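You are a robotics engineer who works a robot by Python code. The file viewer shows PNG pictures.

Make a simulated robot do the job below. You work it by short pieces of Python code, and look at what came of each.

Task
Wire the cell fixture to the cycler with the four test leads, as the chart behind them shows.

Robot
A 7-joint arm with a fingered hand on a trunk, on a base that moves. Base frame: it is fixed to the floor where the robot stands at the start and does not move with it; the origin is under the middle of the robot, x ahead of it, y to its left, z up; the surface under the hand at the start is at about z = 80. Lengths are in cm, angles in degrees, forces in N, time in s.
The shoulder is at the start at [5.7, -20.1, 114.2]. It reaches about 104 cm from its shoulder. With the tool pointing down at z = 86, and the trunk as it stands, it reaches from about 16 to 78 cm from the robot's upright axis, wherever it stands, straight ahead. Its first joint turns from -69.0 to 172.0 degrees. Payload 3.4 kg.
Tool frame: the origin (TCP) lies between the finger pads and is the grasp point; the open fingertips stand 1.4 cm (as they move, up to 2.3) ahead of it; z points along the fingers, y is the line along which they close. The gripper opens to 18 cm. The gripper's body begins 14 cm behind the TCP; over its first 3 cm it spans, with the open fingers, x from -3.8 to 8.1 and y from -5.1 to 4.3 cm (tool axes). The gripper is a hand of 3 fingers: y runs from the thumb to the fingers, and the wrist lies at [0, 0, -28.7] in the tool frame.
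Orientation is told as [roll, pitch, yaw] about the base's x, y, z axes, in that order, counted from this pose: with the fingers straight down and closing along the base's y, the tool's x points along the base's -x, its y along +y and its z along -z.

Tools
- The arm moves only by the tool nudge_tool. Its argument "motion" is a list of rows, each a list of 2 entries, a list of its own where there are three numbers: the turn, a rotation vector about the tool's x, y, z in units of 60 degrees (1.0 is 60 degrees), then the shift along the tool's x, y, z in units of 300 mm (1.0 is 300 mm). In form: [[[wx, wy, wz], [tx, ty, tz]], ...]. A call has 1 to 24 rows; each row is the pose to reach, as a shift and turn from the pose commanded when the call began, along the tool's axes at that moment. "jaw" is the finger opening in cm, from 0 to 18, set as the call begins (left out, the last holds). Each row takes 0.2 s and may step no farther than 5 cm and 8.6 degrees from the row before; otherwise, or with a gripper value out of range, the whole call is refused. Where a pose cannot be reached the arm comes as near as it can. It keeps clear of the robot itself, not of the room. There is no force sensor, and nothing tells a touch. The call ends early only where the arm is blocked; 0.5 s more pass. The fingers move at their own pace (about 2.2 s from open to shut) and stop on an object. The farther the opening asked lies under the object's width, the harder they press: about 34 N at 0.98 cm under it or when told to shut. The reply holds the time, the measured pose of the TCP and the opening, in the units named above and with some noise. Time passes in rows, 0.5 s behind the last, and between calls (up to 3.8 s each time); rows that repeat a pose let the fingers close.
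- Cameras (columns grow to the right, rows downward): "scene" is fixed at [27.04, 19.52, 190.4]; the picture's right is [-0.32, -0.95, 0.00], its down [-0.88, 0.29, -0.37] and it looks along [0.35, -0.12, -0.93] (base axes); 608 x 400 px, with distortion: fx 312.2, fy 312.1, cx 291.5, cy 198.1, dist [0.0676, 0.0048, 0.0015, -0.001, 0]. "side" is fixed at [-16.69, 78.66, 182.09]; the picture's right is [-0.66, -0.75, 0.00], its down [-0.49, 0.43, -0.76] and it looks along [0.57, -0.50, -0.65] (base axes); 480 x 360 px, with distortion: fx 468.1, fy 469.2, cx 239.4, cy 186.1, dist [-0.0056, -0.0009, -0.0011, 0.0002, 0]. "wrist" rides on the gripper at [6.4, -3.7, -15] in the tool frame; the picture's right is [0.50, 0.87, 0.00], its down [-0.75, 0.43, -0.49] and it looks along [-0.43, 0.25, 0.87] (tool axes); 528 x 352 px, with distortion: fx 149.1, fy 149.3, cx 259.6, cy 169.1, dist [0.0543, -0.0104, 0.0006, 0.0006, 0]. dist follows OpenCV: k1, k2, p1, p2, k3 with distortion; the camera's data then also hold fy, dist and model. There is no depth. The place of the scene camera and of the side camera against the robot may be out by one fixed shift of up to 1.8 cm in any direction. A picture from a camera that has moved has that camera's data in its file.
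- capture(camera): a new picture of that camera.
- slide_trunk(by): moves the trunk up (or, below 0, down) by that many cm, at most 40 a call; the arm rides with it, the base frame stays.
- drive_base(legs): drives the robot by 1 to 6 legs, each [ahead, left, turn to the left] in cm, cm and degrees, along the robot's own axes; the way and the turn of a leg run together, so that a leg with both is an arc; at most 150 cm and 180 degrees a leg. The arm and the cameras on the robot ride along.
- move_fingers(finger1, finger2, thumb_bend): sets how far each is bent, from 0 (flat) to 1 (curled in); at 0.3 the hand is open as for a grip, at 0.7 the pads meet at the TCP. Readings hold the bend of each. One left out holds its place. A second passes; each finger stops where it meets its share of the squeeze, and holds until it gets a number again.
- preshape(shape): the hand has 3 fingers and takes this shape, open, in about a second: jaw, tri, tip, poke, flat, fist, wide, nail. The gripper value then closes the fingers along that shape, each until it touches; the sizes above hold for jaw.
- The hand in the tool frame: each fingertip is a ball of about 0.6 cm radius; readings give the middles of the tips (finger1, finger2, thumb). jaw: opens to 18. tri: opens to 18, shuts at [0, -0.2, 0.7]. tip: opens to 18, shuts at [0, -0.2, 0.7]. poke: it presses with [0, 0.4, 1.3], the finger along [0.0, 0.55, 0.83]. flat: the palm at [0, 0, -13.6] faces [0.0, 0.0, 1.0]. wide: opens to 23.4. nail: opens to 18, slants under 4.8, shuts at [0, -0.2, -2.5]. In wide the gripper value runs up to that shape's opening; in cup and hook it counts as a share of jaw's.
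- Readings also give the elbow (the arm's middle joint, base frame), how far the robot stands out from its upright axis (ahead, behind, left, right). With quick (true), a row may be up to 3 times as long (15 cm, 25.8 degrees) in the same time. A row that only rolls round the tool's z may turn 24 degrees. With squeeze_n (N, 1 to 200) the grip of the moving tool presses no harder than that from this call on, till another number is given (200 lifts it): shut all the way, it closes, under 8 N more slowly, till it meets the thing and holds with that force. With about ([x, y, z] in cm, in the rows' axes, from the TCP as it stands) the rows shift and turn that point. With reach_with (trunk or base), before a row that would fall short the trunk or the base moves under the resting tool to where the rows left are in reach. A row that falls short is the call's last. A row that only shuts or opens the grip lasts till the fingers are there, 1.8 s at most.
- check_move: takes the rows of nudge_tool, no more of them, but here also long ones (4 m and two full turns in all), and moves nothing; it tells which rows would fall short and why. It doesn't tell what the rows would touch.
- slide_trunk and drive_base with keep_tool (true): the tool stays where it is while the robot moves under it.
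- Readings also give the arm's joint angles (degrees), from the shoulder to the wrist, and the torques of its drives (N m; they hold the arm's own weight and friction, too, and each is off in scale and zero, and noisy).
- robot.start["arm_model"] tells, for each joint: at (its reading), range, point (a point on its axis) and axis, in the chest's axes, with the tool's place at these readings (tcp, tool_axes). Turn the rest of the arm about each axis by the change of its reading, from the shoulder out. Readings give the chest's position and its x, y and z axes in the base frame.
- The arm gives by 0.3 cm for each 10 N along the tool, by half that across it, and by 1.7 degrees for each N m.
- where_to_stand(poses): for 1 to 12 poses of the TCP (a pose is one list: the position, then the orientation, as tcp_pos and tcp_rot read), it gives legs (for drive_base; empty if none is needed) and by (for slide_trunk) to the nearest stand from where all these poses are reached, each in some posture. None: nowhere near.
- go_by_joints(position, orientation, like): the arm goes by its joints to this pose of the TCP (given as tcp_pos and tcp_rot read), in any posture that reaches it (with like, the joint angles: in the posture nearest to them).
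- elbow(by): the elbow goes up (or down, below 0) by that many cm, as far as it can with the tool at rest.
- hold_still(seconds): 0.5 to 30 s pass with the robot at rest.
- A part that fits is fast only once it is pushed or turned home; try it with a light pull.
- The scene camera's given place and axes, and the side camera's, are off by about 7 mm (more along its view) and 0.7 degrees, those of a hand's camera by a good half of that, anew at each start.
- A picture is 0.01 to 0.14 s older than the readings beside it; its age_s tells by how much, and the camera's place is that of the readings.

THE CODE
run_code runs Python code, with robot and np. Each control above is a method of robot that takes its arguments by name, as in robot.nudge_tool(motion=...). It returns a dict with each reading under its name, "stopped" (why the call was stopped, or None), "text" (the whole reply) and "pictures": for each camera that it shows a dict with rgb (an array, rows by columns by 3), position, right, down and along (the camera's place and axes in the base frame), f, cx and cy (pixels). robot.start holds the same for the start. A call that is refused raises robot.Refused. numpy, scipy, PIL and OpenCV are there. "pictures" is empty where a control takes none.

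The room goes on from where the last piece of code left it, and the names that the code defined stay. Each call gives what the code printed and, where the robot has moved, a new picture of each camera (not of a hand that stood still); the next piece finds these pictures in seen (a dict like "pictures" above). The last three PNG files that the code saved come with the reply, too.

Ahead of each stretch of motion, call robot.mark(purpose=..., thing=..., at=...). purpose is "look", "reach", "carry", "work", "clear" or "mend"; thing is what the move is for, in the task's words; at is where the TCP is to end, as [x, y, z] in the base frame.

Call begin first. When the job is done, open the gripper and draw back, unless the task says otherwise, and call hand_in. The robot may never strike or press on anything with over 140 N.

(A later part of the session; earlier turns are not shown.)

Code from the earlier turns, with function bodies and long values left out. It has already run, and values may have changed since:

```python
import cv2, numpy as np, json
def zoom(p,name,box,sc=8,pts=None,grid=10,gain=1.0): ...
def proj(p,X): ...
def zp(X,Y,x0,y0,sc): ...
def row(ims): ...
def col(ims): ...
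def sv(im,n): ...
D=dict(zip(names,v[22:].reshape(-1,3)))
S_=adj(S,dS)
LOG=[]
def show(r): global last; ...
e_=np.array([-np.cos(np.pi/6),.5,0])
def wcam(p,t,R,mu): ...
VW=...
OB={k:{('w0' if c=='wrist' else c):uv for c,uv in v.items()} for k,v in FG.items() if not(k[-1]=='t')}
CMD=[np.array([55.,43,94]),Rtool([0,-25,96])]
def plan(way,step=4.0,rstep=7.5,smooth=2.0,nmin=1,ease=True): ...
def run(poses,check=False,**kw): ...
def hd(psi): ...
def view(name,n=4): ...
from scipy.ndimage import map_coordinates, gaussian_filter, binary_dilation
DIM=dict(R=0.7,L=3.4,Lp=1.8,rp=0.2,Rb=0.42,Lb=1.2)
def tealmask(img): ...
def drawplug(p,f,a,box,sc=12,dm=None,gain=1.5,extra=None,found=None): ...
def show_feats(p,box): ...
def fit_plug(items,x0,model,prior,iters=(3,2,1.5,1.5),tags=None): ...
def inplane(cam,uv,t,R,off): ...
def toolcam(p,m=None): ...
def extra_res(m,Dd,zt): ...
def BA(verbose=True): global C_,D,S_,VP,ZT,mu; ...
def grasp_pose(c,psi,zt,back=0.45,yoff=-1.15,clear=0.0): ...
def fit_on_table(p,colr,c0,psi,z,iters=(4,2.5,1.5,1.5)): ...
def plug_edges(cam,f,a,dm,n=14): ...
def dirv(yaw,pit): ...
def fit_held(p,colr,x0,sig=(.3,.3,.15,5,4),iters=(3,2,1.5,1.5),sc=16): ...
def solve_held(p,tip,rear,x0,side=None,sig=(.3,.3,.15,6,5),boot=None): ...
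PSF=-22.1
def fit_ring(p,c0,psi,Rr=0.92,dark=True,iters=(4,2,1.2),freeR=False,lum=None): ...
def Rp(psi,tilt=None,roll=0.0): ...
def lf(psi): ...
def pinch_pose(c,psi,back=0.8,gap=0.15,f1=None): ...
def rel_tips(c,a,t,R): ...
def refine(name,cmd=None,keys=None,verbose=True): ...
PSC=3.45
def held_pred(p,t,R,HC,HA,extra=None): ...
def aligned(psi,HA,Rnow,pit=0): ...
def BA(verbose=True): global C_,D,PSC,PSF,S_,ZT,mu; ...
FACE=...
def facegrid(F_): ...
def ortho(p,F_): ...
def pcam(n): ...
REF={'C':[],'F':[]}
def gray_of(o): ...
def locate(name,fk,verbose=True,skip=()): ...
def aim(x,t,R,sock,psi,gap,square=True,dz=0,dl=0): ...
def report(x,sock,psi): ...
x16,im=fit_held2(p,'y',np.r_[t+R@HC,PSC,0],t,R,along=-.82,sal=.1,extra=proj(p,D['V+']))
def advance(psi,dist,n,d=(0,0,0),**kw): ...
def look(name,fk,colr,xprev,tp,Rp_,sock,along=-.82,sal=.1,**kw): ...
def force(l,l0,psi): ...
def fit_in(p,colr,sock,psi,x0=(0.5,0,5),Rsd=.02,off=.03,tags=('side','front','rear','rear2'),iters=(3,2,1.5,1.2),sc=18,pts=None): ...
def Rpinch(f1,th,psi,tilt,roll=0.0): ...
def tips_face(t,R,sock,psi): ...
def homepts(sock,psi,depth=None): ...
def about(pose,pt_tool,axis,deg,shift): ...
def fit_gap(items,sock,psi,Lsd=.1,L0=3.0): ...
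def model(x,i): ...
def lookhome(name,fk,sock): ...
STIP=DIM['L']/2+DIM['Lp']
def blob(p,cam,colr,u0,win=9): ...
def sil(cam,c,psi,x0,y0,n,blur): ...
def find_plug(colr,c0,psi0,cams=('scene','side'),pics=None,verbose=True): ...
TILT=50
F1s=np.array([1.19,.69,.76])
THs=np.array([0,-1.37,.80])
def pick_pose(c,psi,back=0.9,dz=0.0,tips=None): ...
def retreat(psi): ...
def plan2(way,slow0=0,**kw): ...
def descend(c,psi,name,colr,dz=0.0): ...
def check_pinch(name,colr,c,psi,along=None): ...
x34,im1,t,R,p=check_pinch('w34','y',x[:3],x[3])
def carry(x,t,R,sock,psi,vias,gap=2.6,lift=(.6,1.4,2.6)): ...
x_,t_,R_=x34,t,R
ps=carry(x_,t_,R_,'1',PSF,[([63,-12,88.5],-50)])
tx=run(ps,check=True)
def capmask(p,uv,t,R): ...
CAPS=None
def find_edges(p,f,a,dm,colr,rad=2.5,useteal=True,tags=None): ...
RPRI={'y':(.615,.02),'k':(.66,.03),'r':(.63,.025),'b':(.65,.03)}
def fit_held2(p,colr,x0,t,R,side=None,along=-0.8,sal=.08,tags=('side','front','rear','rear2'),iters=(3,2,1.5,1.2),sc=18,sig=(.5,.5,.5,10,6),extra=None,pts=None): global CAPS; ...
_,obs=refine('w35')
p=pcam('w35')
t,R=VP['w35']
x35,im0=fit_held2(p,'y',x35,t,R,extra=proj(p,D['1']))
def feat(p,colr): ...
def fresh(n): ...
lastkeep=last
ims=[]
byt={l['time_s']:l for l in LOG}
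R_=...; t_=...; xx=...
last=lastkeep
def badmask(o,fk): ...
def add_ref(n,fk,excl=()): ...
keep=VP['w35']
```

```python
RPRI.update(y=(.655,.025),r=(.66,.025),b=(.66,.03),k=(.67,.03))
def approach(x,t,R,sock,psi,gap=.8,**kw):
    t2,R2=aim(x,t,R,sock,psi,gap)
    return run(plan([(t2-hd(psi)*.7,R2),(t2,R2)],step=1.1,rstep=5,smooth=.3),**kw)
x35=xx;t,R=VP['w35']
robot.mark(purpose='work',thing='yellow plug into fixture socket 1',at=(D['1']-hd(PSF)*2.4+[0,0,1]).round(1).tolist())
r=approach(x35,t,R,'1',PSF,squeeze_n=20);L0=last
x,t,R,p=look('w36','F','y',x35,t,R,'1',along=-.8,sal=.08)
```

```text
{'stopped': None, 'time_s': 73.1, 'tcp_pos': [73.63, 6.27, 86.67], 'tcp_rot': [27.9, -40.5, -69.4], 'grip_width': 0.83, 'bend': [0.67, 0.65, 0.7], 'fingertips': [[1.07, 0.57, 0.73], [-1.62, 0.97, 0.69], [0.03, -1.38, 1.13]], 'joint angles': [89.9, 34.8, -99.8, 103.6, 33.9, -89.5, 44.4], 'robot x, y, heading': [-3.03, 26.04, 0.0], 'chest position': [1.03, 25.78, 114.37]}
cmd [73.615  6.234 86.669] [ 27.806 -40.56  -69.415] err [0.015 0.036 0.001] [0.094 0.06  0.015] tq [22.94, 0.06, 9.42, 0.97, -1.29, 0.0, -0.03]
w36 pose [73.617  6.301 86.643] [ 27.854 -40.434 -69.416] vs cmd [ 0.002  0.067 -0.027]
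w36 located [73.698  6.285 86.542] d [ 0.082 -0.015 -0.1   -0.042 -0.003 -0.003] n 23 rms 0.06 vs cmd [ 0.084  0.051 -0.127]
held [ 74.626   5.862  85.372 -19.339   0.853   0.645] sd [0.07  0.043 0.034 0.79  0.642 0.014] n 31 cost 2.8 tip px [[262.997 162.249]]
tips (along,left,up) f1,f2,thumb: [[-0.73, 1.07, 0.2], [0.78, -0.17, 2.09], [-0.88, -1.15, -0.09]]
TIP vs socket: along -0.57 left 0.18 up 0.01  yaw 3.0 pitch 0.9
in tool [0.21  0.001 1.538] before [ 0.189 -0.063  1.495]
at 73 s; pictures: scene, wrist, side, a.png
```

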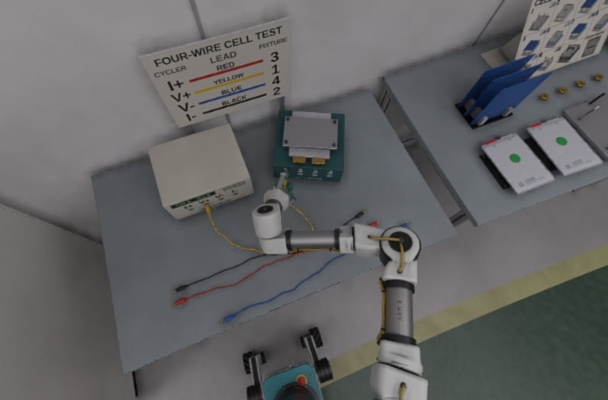

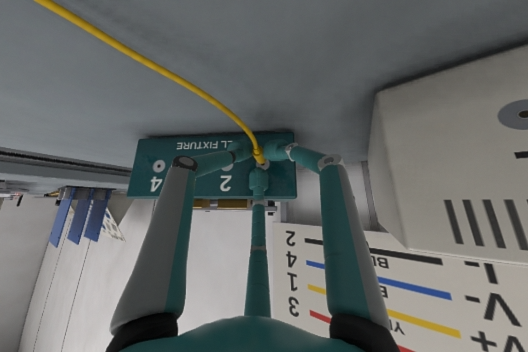

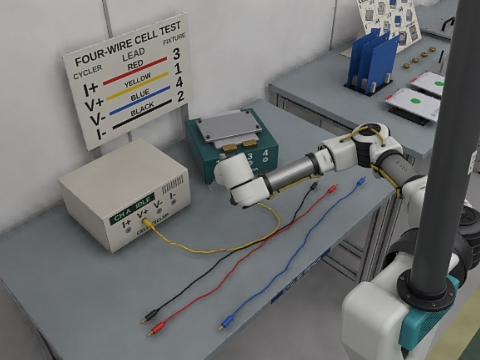

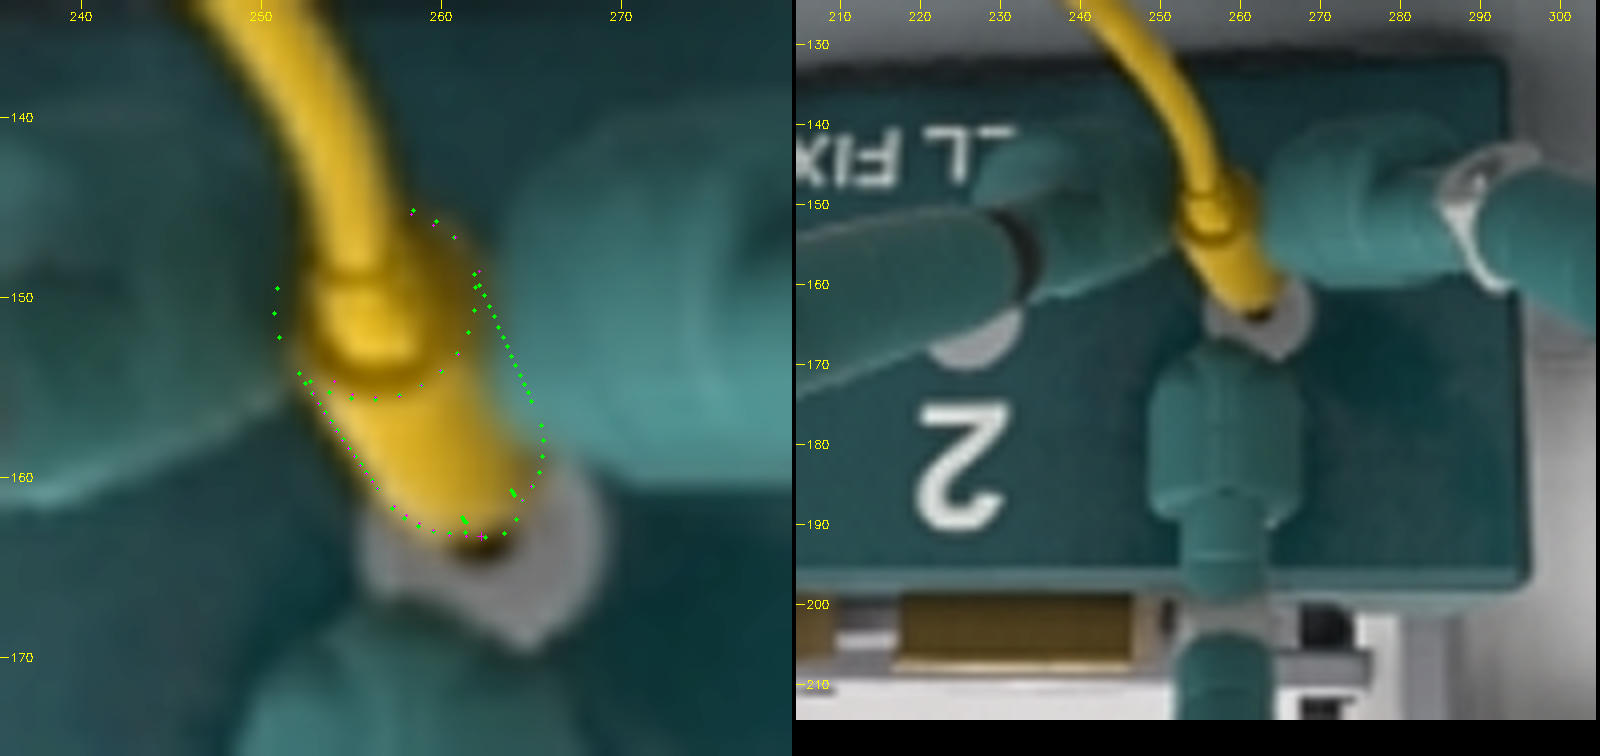

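```python
def start_in(x,t,R,sock,psi,depth=.45,dl=0,dz=0,**kw):
    g=-(x[:3]+dirv(*x[3:5])*STIP-D[sock])@hd(psi);ps=[]
    for d in(-max(g-.15,.35),-.15,.15,depth): ps.append(aim(x,t,R,sock,psi,-d,dl=dl,dz=dz))
    return run(ps,**kw)
r=start_in(x,t,R,'1',PSF,dl=-.02);force(last,L0,PSF)
x,t,R,p=look('w37','F','y',x,t,R,'1',along=-.8,sal=.08)
```

```text
{'stopped': None, 'time_s': 74.2, 'tcp_pos': [74.51, 5.93, 86.72], 'tcp_rot': [27.0, -39.8, -71.9], 'grip_width': 0.82, 'bend': [0.67, 0.65, 0.7], 'fingertips': [[1.27, 0.61, 0.73], [-1.62, 0.97, 0.69], [0.03, -1.38, 1.13]], 'joint angles': [90.5, 32.9, -99.8, 100.2, 36.2, -90.3, 45.3], 'robot x, y, heading': [-3.03, 26.04, 0.0], 'chest position': [1.0, 25.69, 114.45]}
cmd [74.583  5.864 86.723] [ 26.952 -40.01  -71.826] err [-0.073  0.066 -0.003] [ 0.048  0.21  -0.074] tq [24.89, -0.08, 9.94, -0.14, -1.44, 0.02, -0.15]
hand pushes with (along,left,up) N: [1.5 0.2 0.6]
w37 pose [74.509  6.031 86.695] [ 27.001 -39.879 -71.9  ] vs cmd [-0.074  0.167 -0.028]
w37 located [74.481  5.967 86.64 ] d [-0.028 -0.064 -0.055 -0.005 -0.021 -0.013] n 23 rms 0.05 vs cmd [-0.102  0.103 -0.083]
held [ 75.324   5.485  85.409 -20.571   1.998   0.65 ] sd [0.069 0.047 0.035 0.816 0.66  0.014] n 35 cost 6.4 tip px [[263.434 162.612]]
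tips (along,left,up) f1,f2,thumb: [[-0.73, 1.28, 0.16], [0.88, -0.17, 2.11], [-0.88, -1.09, -0.01]]
TIP vs socket: along 0.22 left 0.02 up 0.11  yaw 1.7 pitch 2.0
in tool [ 0.238 -0.059  1.549] before [0.21  0.001 1.538]
at 74 s; pictures: scene, wrist, side, a.png
```

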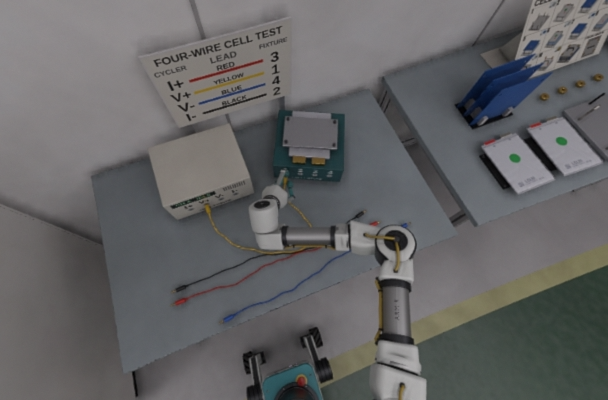

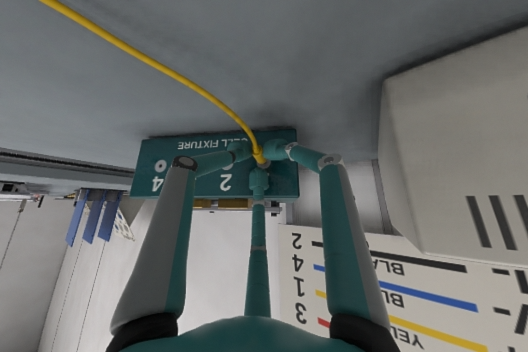

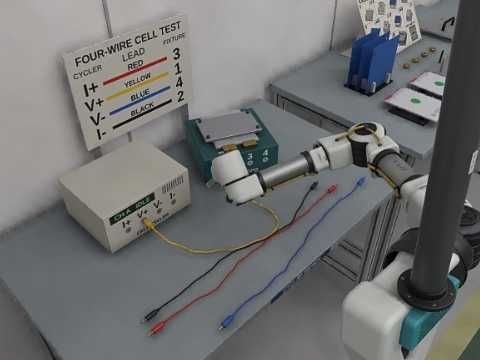

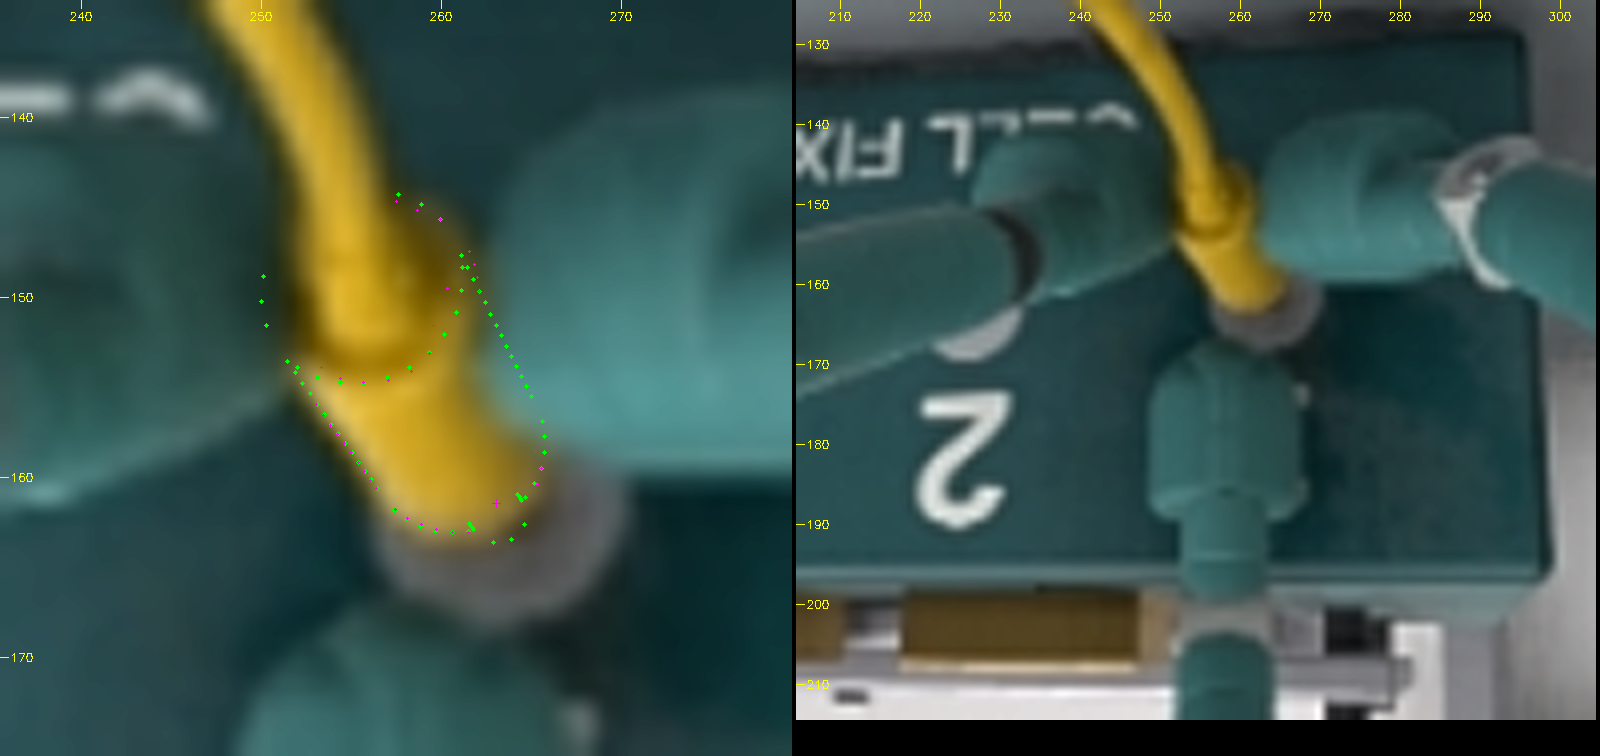

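```python
r=advance(PSF,.3,1,d=[0,0,-.06],squeeze_n=24);force(last,L0,PSF)
r=show(robot.move_fingers(finger1=0.75,thumb_bend=0.75));force(last,L0,PSF)
x,t,R,p=look('w38','F','y',x,t,R,'1',along=-.75,sal=.1)
```

```text
{'stopped': None, 'time_s': 74.9, 'tcp_pos': [74.71, 5.83, 86.72], 'tcp_rot': [27.1, -39.9, -71.9], 'grip_width': 0.83, 'bend': [0.67, 0.65, 0.7], 'fingertips': [[1.2, 0.49, 0.72], [-1.62, 0.97, 0.69], [0.02, -1.42, 1.18]], 'joint angles': [90.5, 32.8, -99.8, 99.7, 36.2, -90.0, 45.1], 'robot x, y, heading': [-3.03, 26.04, 0.0], 'chest position': [0.99, 25.7, 114.45]}
cmd [74.861  5.75  86.663] [ 26.952 -40.01  -71.826] err [-0.151  0.08   0.057] [ 0.148  0.11  -0.074] tq [23.76, 0.06, 9.33, -0.26, -1.53, 0.0, -0.07]
hand pushes with (along,left,up) N: [ 2.4  0.  -0.3]
{'stopped': None, 'time_s': 75.7, 'tcp_pos': [74.65, 5.91, 86.7], 'tcp_rot': [27.0, -40.0, -71.8], 'grip_width': 0.56, 'bend': [0.68, 0.65, 0.7], 'fingertips': [[0.8, 0.83, 0.56], [-1.62, 0.97, 0.69], [0.01, -1.12, 1.1]], 'joint angles': [90.5, 32.8, -99.8, 99.8, 36.2, -89.9, 45.1], 'robot x, y, heading': [-3.03, 26.04, 0.0], 'chest position': [0.99, 25.72, 114.45]}
hand pushes with (along,left,up) N: [ 2.9 -0.9  0.1]
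w38 pose [74.601  6.005 86.677] [ 27.063 -39.994 -71.833] vs cmd [-0.26   0.255  0.014]
w38 located [74.687  5.997 86.598] d [ 0.087 -0.007 -0.079  0.041 -0.038  0.02 ] n 23 rms 0.05 vs cmd [-0.173  0.247 -0.065]
held [ 75.668   5.566  85.466 -25.652  -0.657   0.655] sd [0.083 0.055 0.04  1.255 0.737 0.016] n 25 cost 1.7 tip px [[262.169 162.463]]
tips (along,left,up) f1,f2,thumb: [[-0.73, 1.04, 0.52], [0.69, -0.2, 2.05], [-0.77, -1.06, -0.03]]
TIP vs socket: along 0.50 left -0.06 up 0.02  yaw -3.4 pitch -0.7
in tool [0.179 0.105 1.544] before [ 0.238 -0.059  1.549]
at 76 s; pictures: scene, wrist, side, a.png
```

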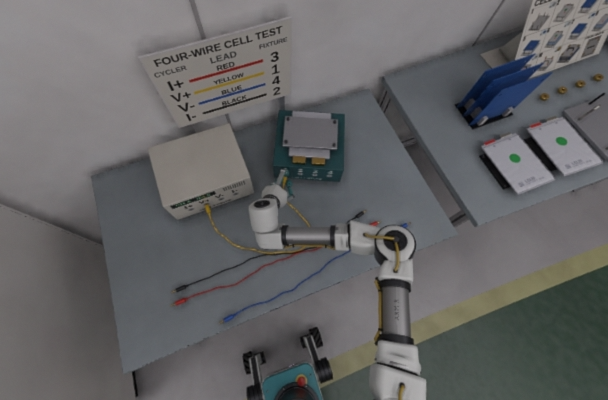

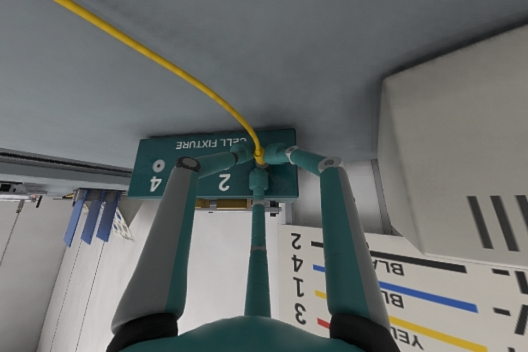

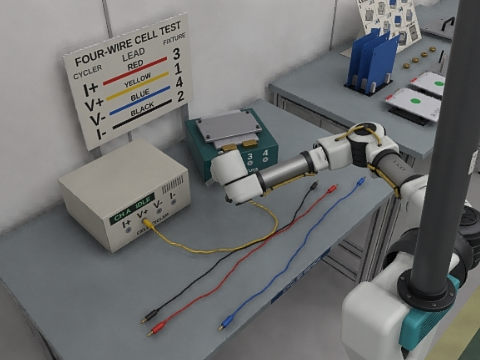

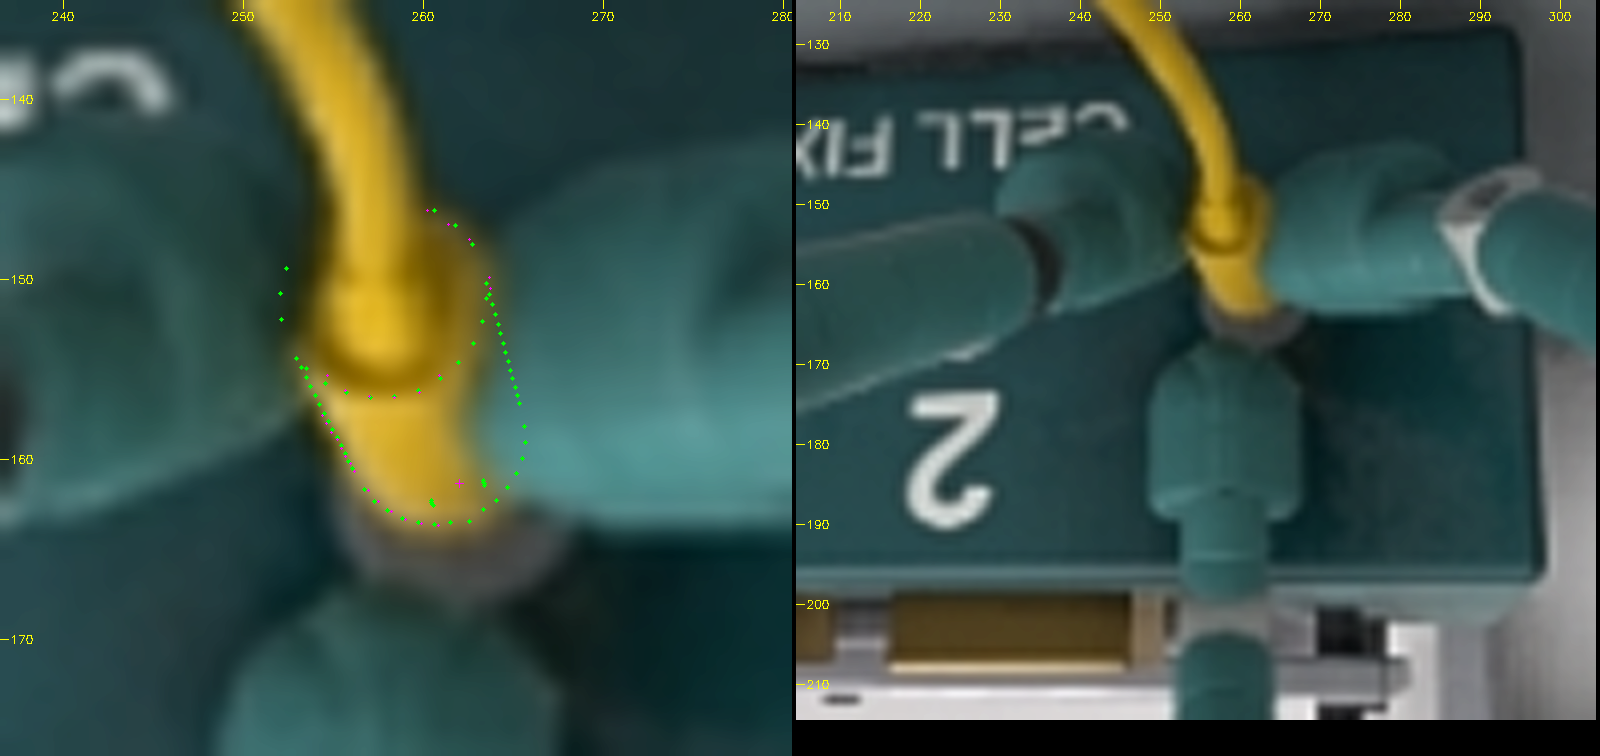

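```python
def press(psi,dist,dl=0,dz=0,n=5):
    b=CMD[0].copy();Rb=CMD[1].copy();fr=np.arange(1,n+1)/n
    return run([(b+hd(psi)*dist*f+(lf(psi)*dl+np.array([0,0,dz]))*min(1,f*2.5),Rb) for f in fr])
r=press(PSF,1.65,dl=-.18,dz=-.05);force(last,L0,PSF)
x,t,R,p=look('w39','F','y',x,t,R,'1',along=-.7,sal=.1);T=tips_face(t,R,'1',PSF)
u=proj(p,D['1']-hd(PSF)*1.5)[0];sv(drawplug(p,*homepts('1',PSF),(u[0]-20,u[1]-20,u[0]+20,u[1]+20),16,gain=1.5),'b.png')
```

```text
{'stopped': None, 'time_s': 77.1, 'tcp_pos': [75.79, 5.39, 86.65], 'tcp_rot': [26.8, -39.6, -71.7], 'grip_width': 0.54, 'bend': [0.68, 0.65, 0.7], 'fingertips': [[0.99, 0.51, 0.46], [-1.54, 0.88, 0.74], [-0.06, -1.18, 1.15]], 'joint angles': [90.4, 32.6, -99.4, 97.1, 36.6, -88.0, 43.3], 'robot x, y, heading': [-3.04, 26.05, 0.0], 'chest position': [0.82, 25.77, 114.5]}
cmd [76.319  4.957 86.613] [ 26.952 -40.01  -71.826] err [-0.529  0.433  0.037] [-0.152  0.41   0.126] tq [25.12, 4.34, 9.56, -4.61, -2.44, -0.12, -0.17]
hand pushes with (along,left,up) N: [13.4 -1.1 -2.6]
w39 pose [75.825  5.37  86.655] [ 26.923 -39.645 -71.767] vs cmd [-0.494  0.412  0.042]
w39 located [75.886  5.393 86.645] d [ 0.061  0.023 -0.009 -0.045 -0.001  0.041] n 23 rms 0.05 vs cmd [-0.433  0.435  0.032]
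held [ 76.66    4.87   85.22  -21.313   3.994   0.657] sd [0.087 0.06  0.044 1.307 0.75  0.018] n 26 cost 6.2 tip px [[262.564 162.113]]
tips (along,left,up) f1,f2,thumb: [[-0.76, 1.13, 0.71], [0.97, -0.12, 2.15], [-0.64, -0.94, 0.31]]
TIP vs socket: along 1.68 left -0.08 up 0.04  yaw 1.0 pitch 4.0
in tool [ 0.341 -0.201  1.657] before [0.179 0.105 1.544]
tips vs socket [[-2.42, 0.97, 0.46], [-0.77, -0.25, 2.02], [-2.23, -1.09, 0.07]]
at 77 s; pictures: scene, wrist, side, a.png, b.png
```

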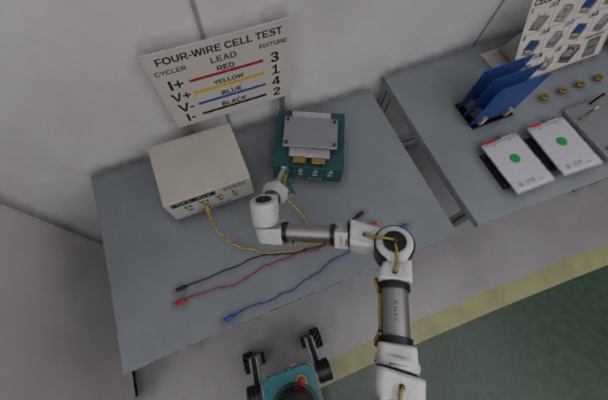

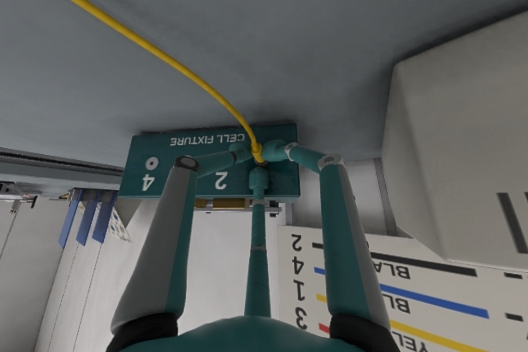

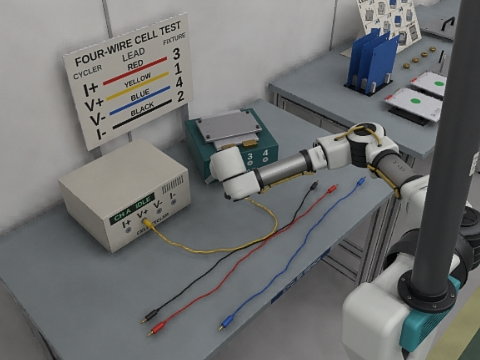

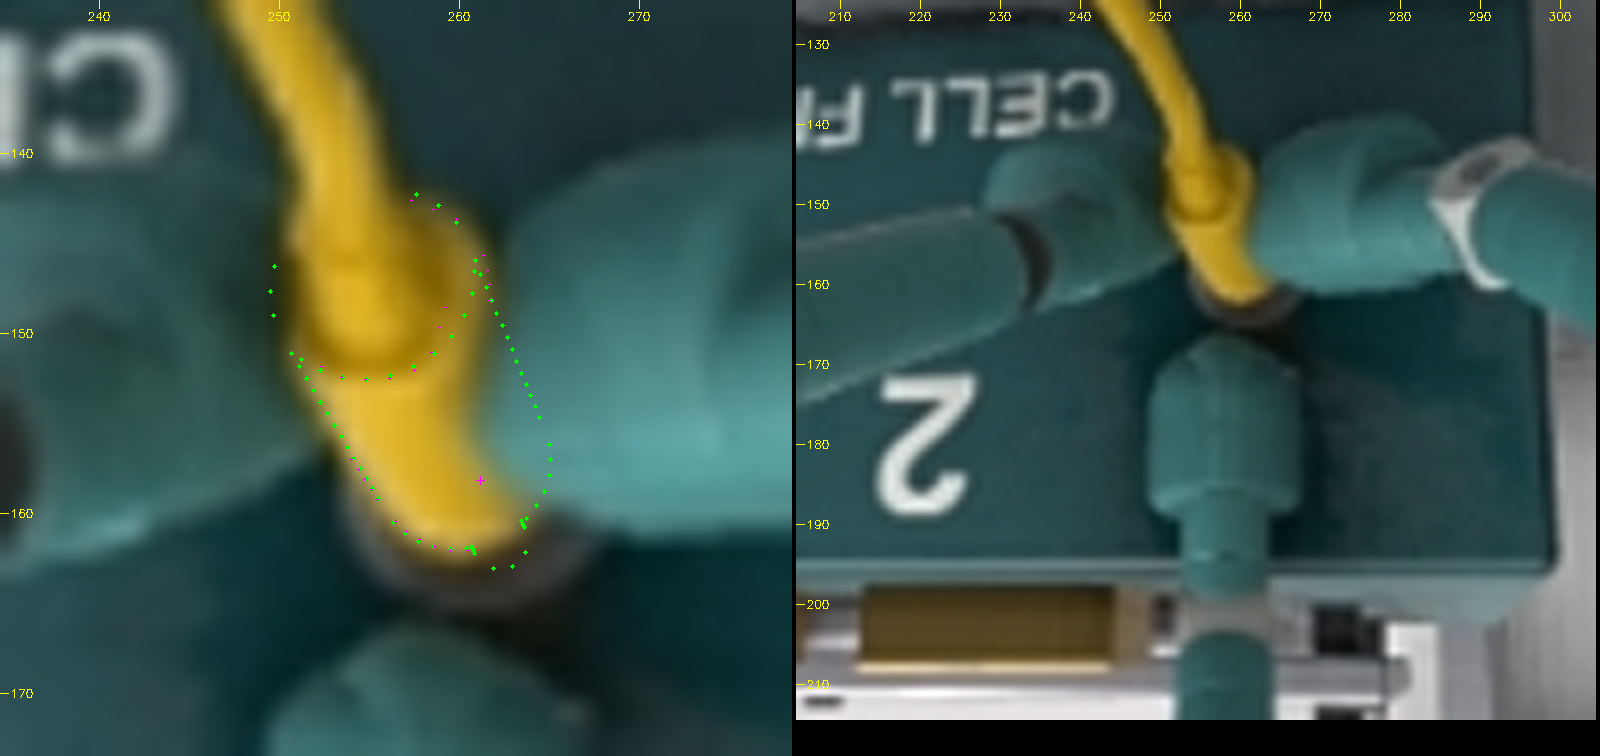

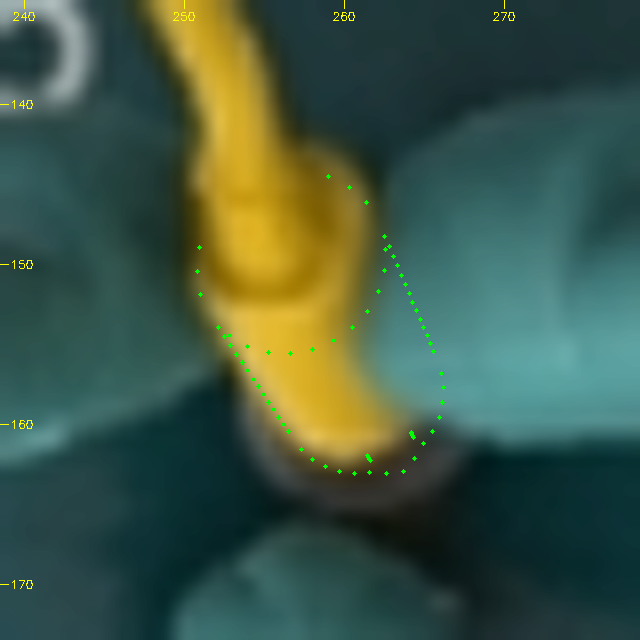

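```python
r=advance(PSF,-.6,1)
r=show(robot.move_fingers(finger1=0.655,thumb_bend=0.657));L1=last
view('w40');p=locate('w40','F');t,R=VP['w40'];T=tips_face(t,R,'1',PSF)
def fit_gap(items,sock,psi,x0=(.1,0,1)):
    global CAPS
    colr=items[0][1]
    def model(x,i):
        a=dirv(psi+x[1],x[2]);return D[sock]+lf(psi)*x[4]+np.array([0,0,x[5]])-a*x[0],a,dict(DIM,R=x[3])
    x0=np.r_[x0,RPRI[colr][0],0,0];CAPS=(t,R)
    x,sd,E,o=fit_plug(items,x0,model,lambda x:(x-x0)/np.array([1,5,4,RPRI[colr][1],.02,.02]),(3,2,1.5,1.2),tags=('side','front','rear','rear2'));CAPS=None
    print('GAP,yaw,pitch,R,off',x,'sd',sd,'n',E[0][0].sum(),'cost',round(o.cost,1));ims=[]
    for i,(p,c_) in enumerate(items):
        f,a,dm=model(x,i);u=proj(p,f-a*1.5)[0];ims.append(drawplug(p,f,a,(u[0]-18,u[1]-18,u[0]+18,u[1]+18),20,dm=dm,found=E[i][1][E[i][0]]))
    return x,row(ims),f-a*1.5,a
xg,im,c,a=fit_gap([(p,'y')],'1',PSF);sv(im,'a.png');rel_tips(c,a,t,R)
```

```text
{'stopped': None, 'time_s': 77.6, 'tcp_pos': [75.71, 5.28, 86.68], 'tcp_rot': [27.1, -39.7, -71.8], 'grip_width': 0.55, 'bend': [0.68, 0.65, 0.7], 'fingertips': [[1.01, 0.56, 0.63], [-1.54, 0.88, 0.74], [-0.06, -1.18, 1.15]], 'joint angles': [90.3, 32.8, -99.4, 97.7, 36.2, -88.3, 43.6], 'robot x, y, heading': [-3.04, 26.04, 0.0], 'chest position': [0.85, 25.91, 114.44]}
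cmd [75.764  5.185 86.613] [ 26.952 -40.01  -71.826] err [-0.054  0.095  0.067] [0.148 0.31  0.026] tq [24.11, 3.21, 9.05, -1.92, -1.66, -0.68, -0.06]
{'stopped': None, 'time_s': 78.9, 'tcp_pos': [75.78, 5.09, 86.55], 'tcp_rot': [27.1, -40.0, -72.0], 'grip_width': 2.18, 'bend': [0.65, 0.65, 0.65], 'fingertips': [[1.65, 0.9, 0.56], [-1.54, 0.88, 0.74], [0.02, -2.37, 1.04]], 'joint angles': [90.2, 32.8, -99.5, 97.7, 36.0, -88.5, 43.8], 'robot x, y, heading': [-3.03, 26.04, 0.0], 'chest position': [0.98, 25.71, 114.48]}
w40 pose [75.746  5.197 86.528] [ 27.097 -39.94  -71.983] vs cmd [-0.018  0.012 -0.084]
w40 located [75.757  5.156 86.486] d [ 0.01  -0.042 -0.042  0.    -0.015  0.015] n 16 rms 0.04 vs cmd [-0.007 -0.03  -0.126]
tips vs socket [[-2.51, 1.39, -0.05], [-0.81, -0.52, 1.87], [-2.95, -2.25, -0.47]]
GAP,yaw,pitch,R,off [ 0.416  0.878  2.175  0.669 -0.028  0.008] sd [0.096 0.552 0.666 0.009 0.021 0.022] n 48 cost 10.7
tips (along,left,up) f1,f2,thumb: [[-0.57, 1.45, 0.04], [1.17, -0.48, 1.89], [-1.09, -2.17, -0.37]]
at 79 s; pictures: scene, wrist, side, a.png
```

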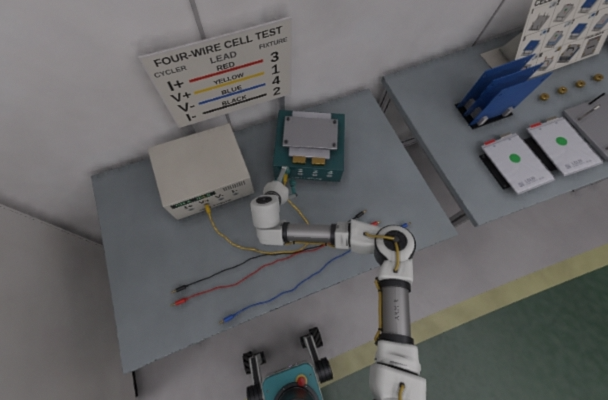

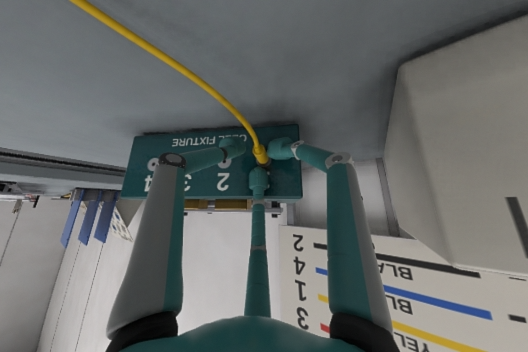

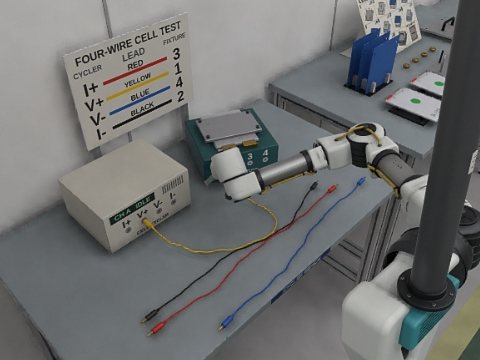

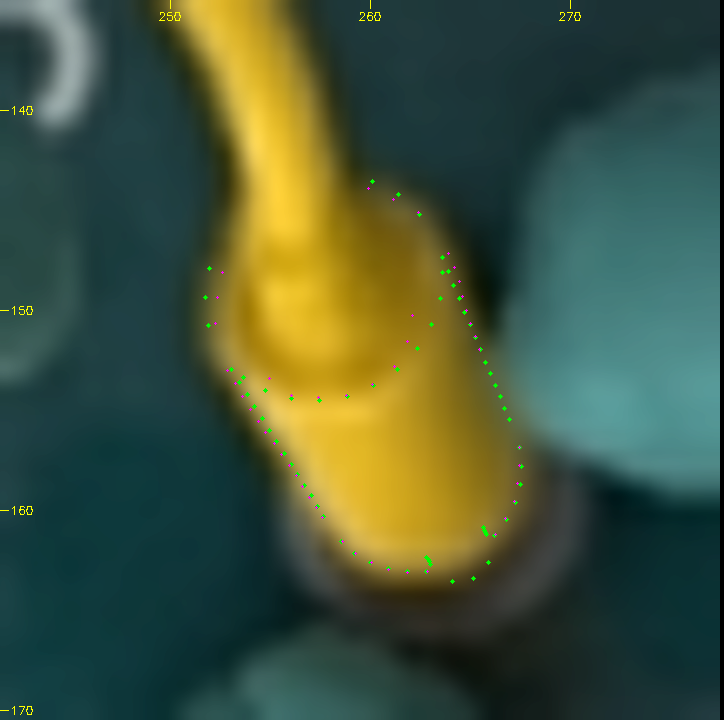

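```python
F1c=np.array([.95,.8,.8]);THc=np.array([0,-.95,.85]);Mc=(F1c+THc)/2
def regrip_pose(c,a,psi,t,R,back=1.0,dz=-.08,tilt=None):
    Rs=Rpinch(F1s,THs,psi,tilt or TILT);w=c-a*back+[0,0,dz];t2=w-Rs@Mc
    return CMD[0]+(t2-t),Rs@R.T@CMD[1]
t2,R2=regrip_pose(c,a,PSF,t,R)
r=run(plan([(t2,R2)],step=.6,rstep=5));L1=last
view('w41');p=locate('w41','F');t,R=VP['w41'];T=tips_face(t,R,'1',PSF)
xg,im,c,a=fit_gap([(p,'y')],'1',PSF,xg[:3]);sv(im,'a.png');rel_tips(c,a,t,R)
```

```text
{'stopped': None, 'time_s': 79.9, 'tcp_pos': [74.99, 5.63, 86.28], 'tcp_rot': [30.1, -41.7, -64.4], 'grip_width': 1.69, 'bend': [0.65, 0.65, 0.65], 'fingertips': [[1.61, 0.9, 0.71], [-1.54, 0.88, 0.6], [0.01, -1.9, 0.73]], 'joint angles': [89.2, 38.1, -101.3, 104.1, 29.0, -82.0, 40.7], 'robot x, y, heading': [-3.03, 26.04, 0.0], 'chest position': [0.97, 25.68, 114.48]}
cmd [75.085  5.448 86.23 ] [ 30.016 -42.041 -64.421] err [-0.095  0.182  0.05 ] [0.084 0.341 0.021] tq [22.01, 0.87, 9.15, 0.97, -1.19, 0.07, -0.11]
w41 pose [75.058  5.651 86.225] [ 30.089 -41.779 -64.433] vs cmd [-0.027  0.203 -0.005]
w41 located [75.125  5.574 86.202] d [ 0.067 -0.077 -0.023 -0.014 -0.017  0.015] n 23 rms 0.05 vs cmd [ 0.04   0.126 -0.028]
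tips vs socket [[-3.32, 1.5, -0.4], [-1.67, -0.09, 1.76], [-3.35, -1.72, -0.4]]
GAP,yaw,pitch,R,off [ 0.416  0.777  1.659  0.659 -0.021  0.001] sd [0.127 0.425 0.7   0.008 0.015 0.02 ] n 56 cost 11.6
tips (along,left,up) f1,f2,thumb: [[-1.4, 1.57, -0.31], [0.29, -0.04, 1.81], [-1.47, -1.65, -0.3]]
at 80 s; pictures: scene, wrist, side, a.png
```

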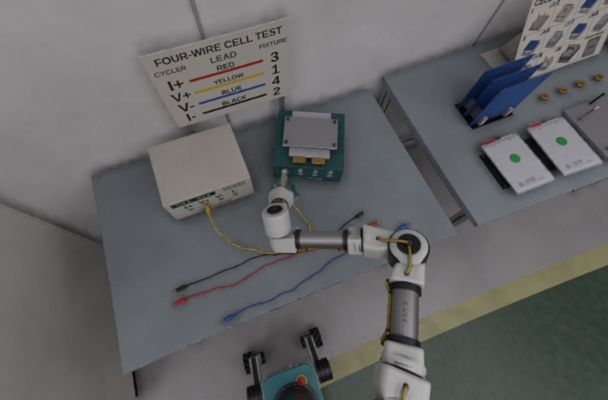

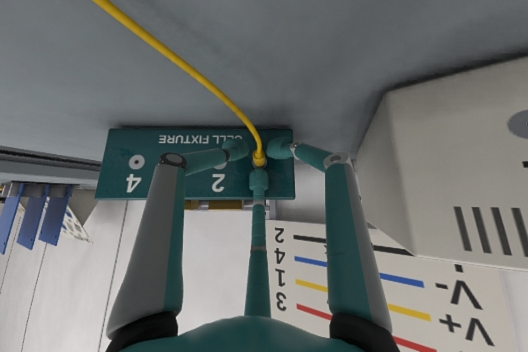

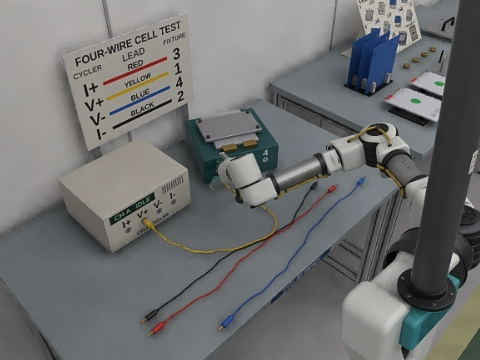

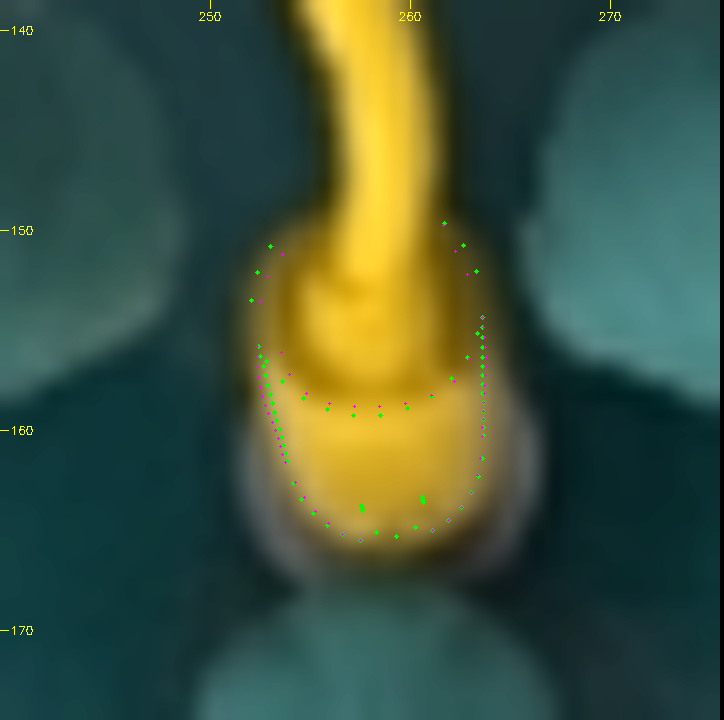

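```python
r=advance(PSF,.3,1)
r=show(robot.move_fingers(finger1=0.73,finger2=0.668,thumb_bend=0.73))
im1,T=lookhome('w42','F','1')
r=press(PSF,.85,n=3);force(last,L1,PSF)
im2,T=lookhome('w43','F','1');sv(row([im1,im2]),'a.png')
p=pcam('w43');t,R=VP['w43'];xg,im,c,a=fit_gap([(p,'y')],'1',PSF);rel_tips(c,a,t,R)
```

```text
{'stopped': None, 'time_s': 80.5, 'tcp_pos': [75.4, 5.22, 86.36], 'tcp_rot': [30.0, -41.7, -64.6], 'grip_width': 1.62, 'bend': [0.65, 0.65, 0.65], 'fingertips': [[1.61, 0.9, 0.71], [-1.5, 0.83, 0.66], [-0.01, -1.82, 0.72]], 'joint angles': [89.2, 38.2, -101.2, 103.6, 29.2, -81.6, 40.4], 'robot x, y, heading': [-3.03, 26.04, 0.0], 'chest position': [0.97, 25.67, 114.48]}
cmd [75.362  5.334 86.23 ] [ 30.016 -42.041 -64.421] err [ 0.038 -0.114  0.13 ] [-0.016  0.341 -0.179] tq [22.88, 0.43, 9.51, 0.81, -1.09, 0.07, -0.12]
{'stopped': None, 'time_s': 81.5, 'tcp_pos': [75.25, 5.19, 86.21], 'tcp_rot': [30.0, -41.6, -64.4], 'grip_width': 0.57, 'bend': [0.67, 0.66, 0.69], 'fingertips': [[1.0, 0.95, 0.71], [-1.34, 0.72, 0.8], [0.02, -0.91, 0.83]], 'joint angles': [89.2, 38.2, -101.2, 103.8, 29.2, -81.6, 40.4], 'robot x, y, heading': [-3.04, 26.04, 0.0], 'chest position': [0.96, 25.69, 114.48]}
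w42 pose [75.242  5.326 86.195] [ 29.932 -41.639 -64.421] vs cmd [-0.12  -0.008 -0.036]
w42 located [75.279  5.321 86.098] d [ 0.037 -0.006 -0.096 -0.069  0.016 -0.011] n 25 rms 0.05 vs cmd [-0.083 -0.014 -0.132]
tips vs socket [[-2.73, 1.07, -0.08], [-1.44, -0.31, 1.33], [-2.72, -1.04, -0.2]]
{'stopped': None, 'time_s': 82.7, 'tcp_pos': [75.76, 5.17, 86.06], 'tcp_rot': [29.7, -41.5, -64.2], 'grip_width': 0.47, 'bend': [0.67, 0.66, 0.69], 'fingertips': [[1.07, 0.67, 0.65], [-1.36, 0.79, 0.69], [0.02, -0.91, 0.83]], 'joint angles': [90.1, 37.9, -102.2, 102.6, 30.1, -80.4, 40.3], 'robot x, y, heading': [-3.05, 26.04, 0.0], 'chest position': [0.87, 25.73, 114.3]}
cmd [76.149  5.012 86.23 ] [ 30.016 -42.041 -64.421] err [-0.389  0.158 -0.17 ] [-0.316  0.541  0.221] tq [26.58, 1.96, 11.41, -2.9, -2.95, -0.01, -0.12]
hand pushes with (along,left,up) N: [9.7 1.2 2.1]
w43 pose [75.75   5.196 86.052] [ 29.757 -41.541 -64.243] vs cmd [-0.399  0.184 -0.178]
w43 located [75.777  5.186 86.02 ] d [ 0.027 -0.009 -0.032 -0.09  -0.004 -0.016] n 25 rms 0.07 vs cmd [-0.372  0.175 -0.21 ]
tips vs socket [[-2.4, 0.92, -0.27], [-0.98, -0.19, 1.36], [-2.21, -0.97, -0.28]]
GAP,yaw,pitch,R,off [ 0.242  0.192  0.17   0.665 -0.     0.001] sd [0.191 0.755 0.806 0.013 0.013 0.02 ] n 26 cost 1.9
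tips (along,left,up) f1,f2,thumb: [[-0.66, 0.93, -0.27], [0.77, -0.18, 1.36], [-0.47, -0.97, -0.27]]
at 83 s; pictures: scene, wrist, side, a.png
```

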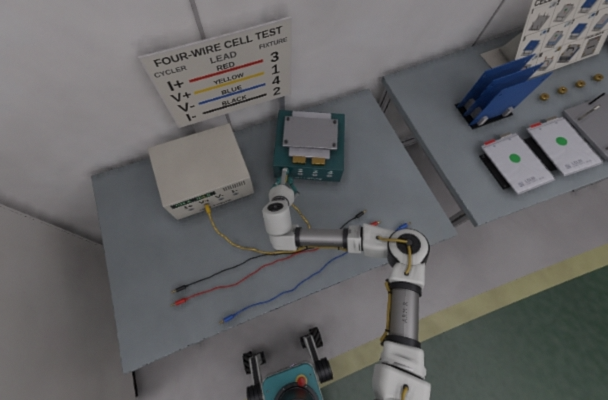

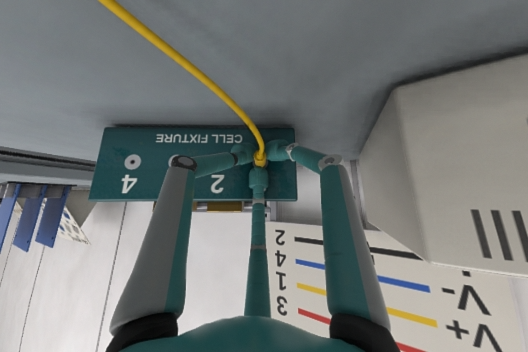

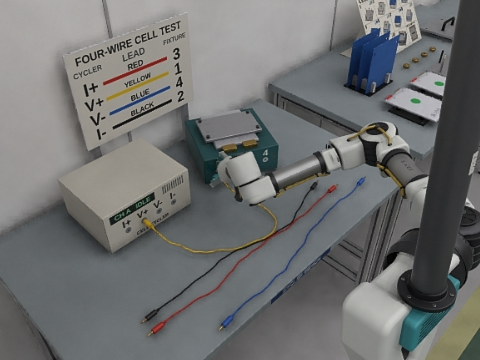

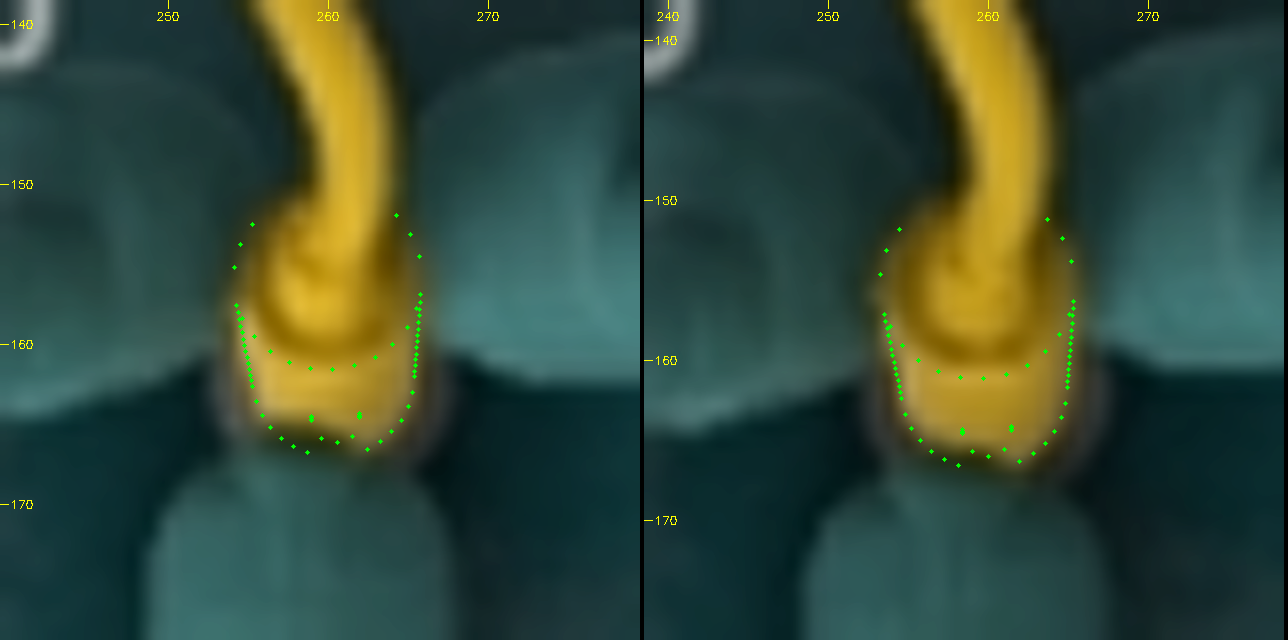

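```python
r=press(PSF,.28,n=1);force(last,L1,PSF)
im1,T=lookhome('w44','F','1')
```

```text
{'stopped': None, 'time_s': 83.5, 'tcp_pos': [75.97, 5.14, 86.0], 'tcp_rot': [29.7, -41.6, -64.2], 'grip_width': 0.39, 'bend': [0.67, 0.66, 0.69], 'fingertips': [[1.14, 0.57, 0.66], [-1.35, 0.77, 0.72], [0.02, -0.91, 0.83]], 'joint angles': [90.0, 37.8, -102.2, 102.2, 30.0, -80.2, 40.2], 'robot x, y, heading': [-3.03, 26.04, 0.0], 'chest position': [0.88, 25.72, 114.3]}
cmd [76.408  4.905 86.23 ] [ 30.016 -42.041 -64.421] err [-0.438  0.235 -0.23 ] [-0.316  0.441  0.221] tq [27.29, 1.87, 11.55, -3.37, -3.12, -0.05, -0.12]
hand pushes with (along,left,up) N: [10.6  1.2  2.4]
w44 pose [75.956  5.195 86.044] [ 29.744 -41.665 -64.246] vs cmd [-0.452  0.29  -0.186]
w44 located [75.979  5.168 85.958] d [ 0.023 -0.027 -0.086 -0.017 -0.004  0.03 ] n 24 rms 0.07 vs cmd [-0.429  0.263 -0.272]
tips vs socket [[-2.27, 0.93, -0.43], [-0.77, -0.14, 1.26], [-2.01, -0.91, -0.34]]
at 83 s; pictures: scene, wrist, side
```

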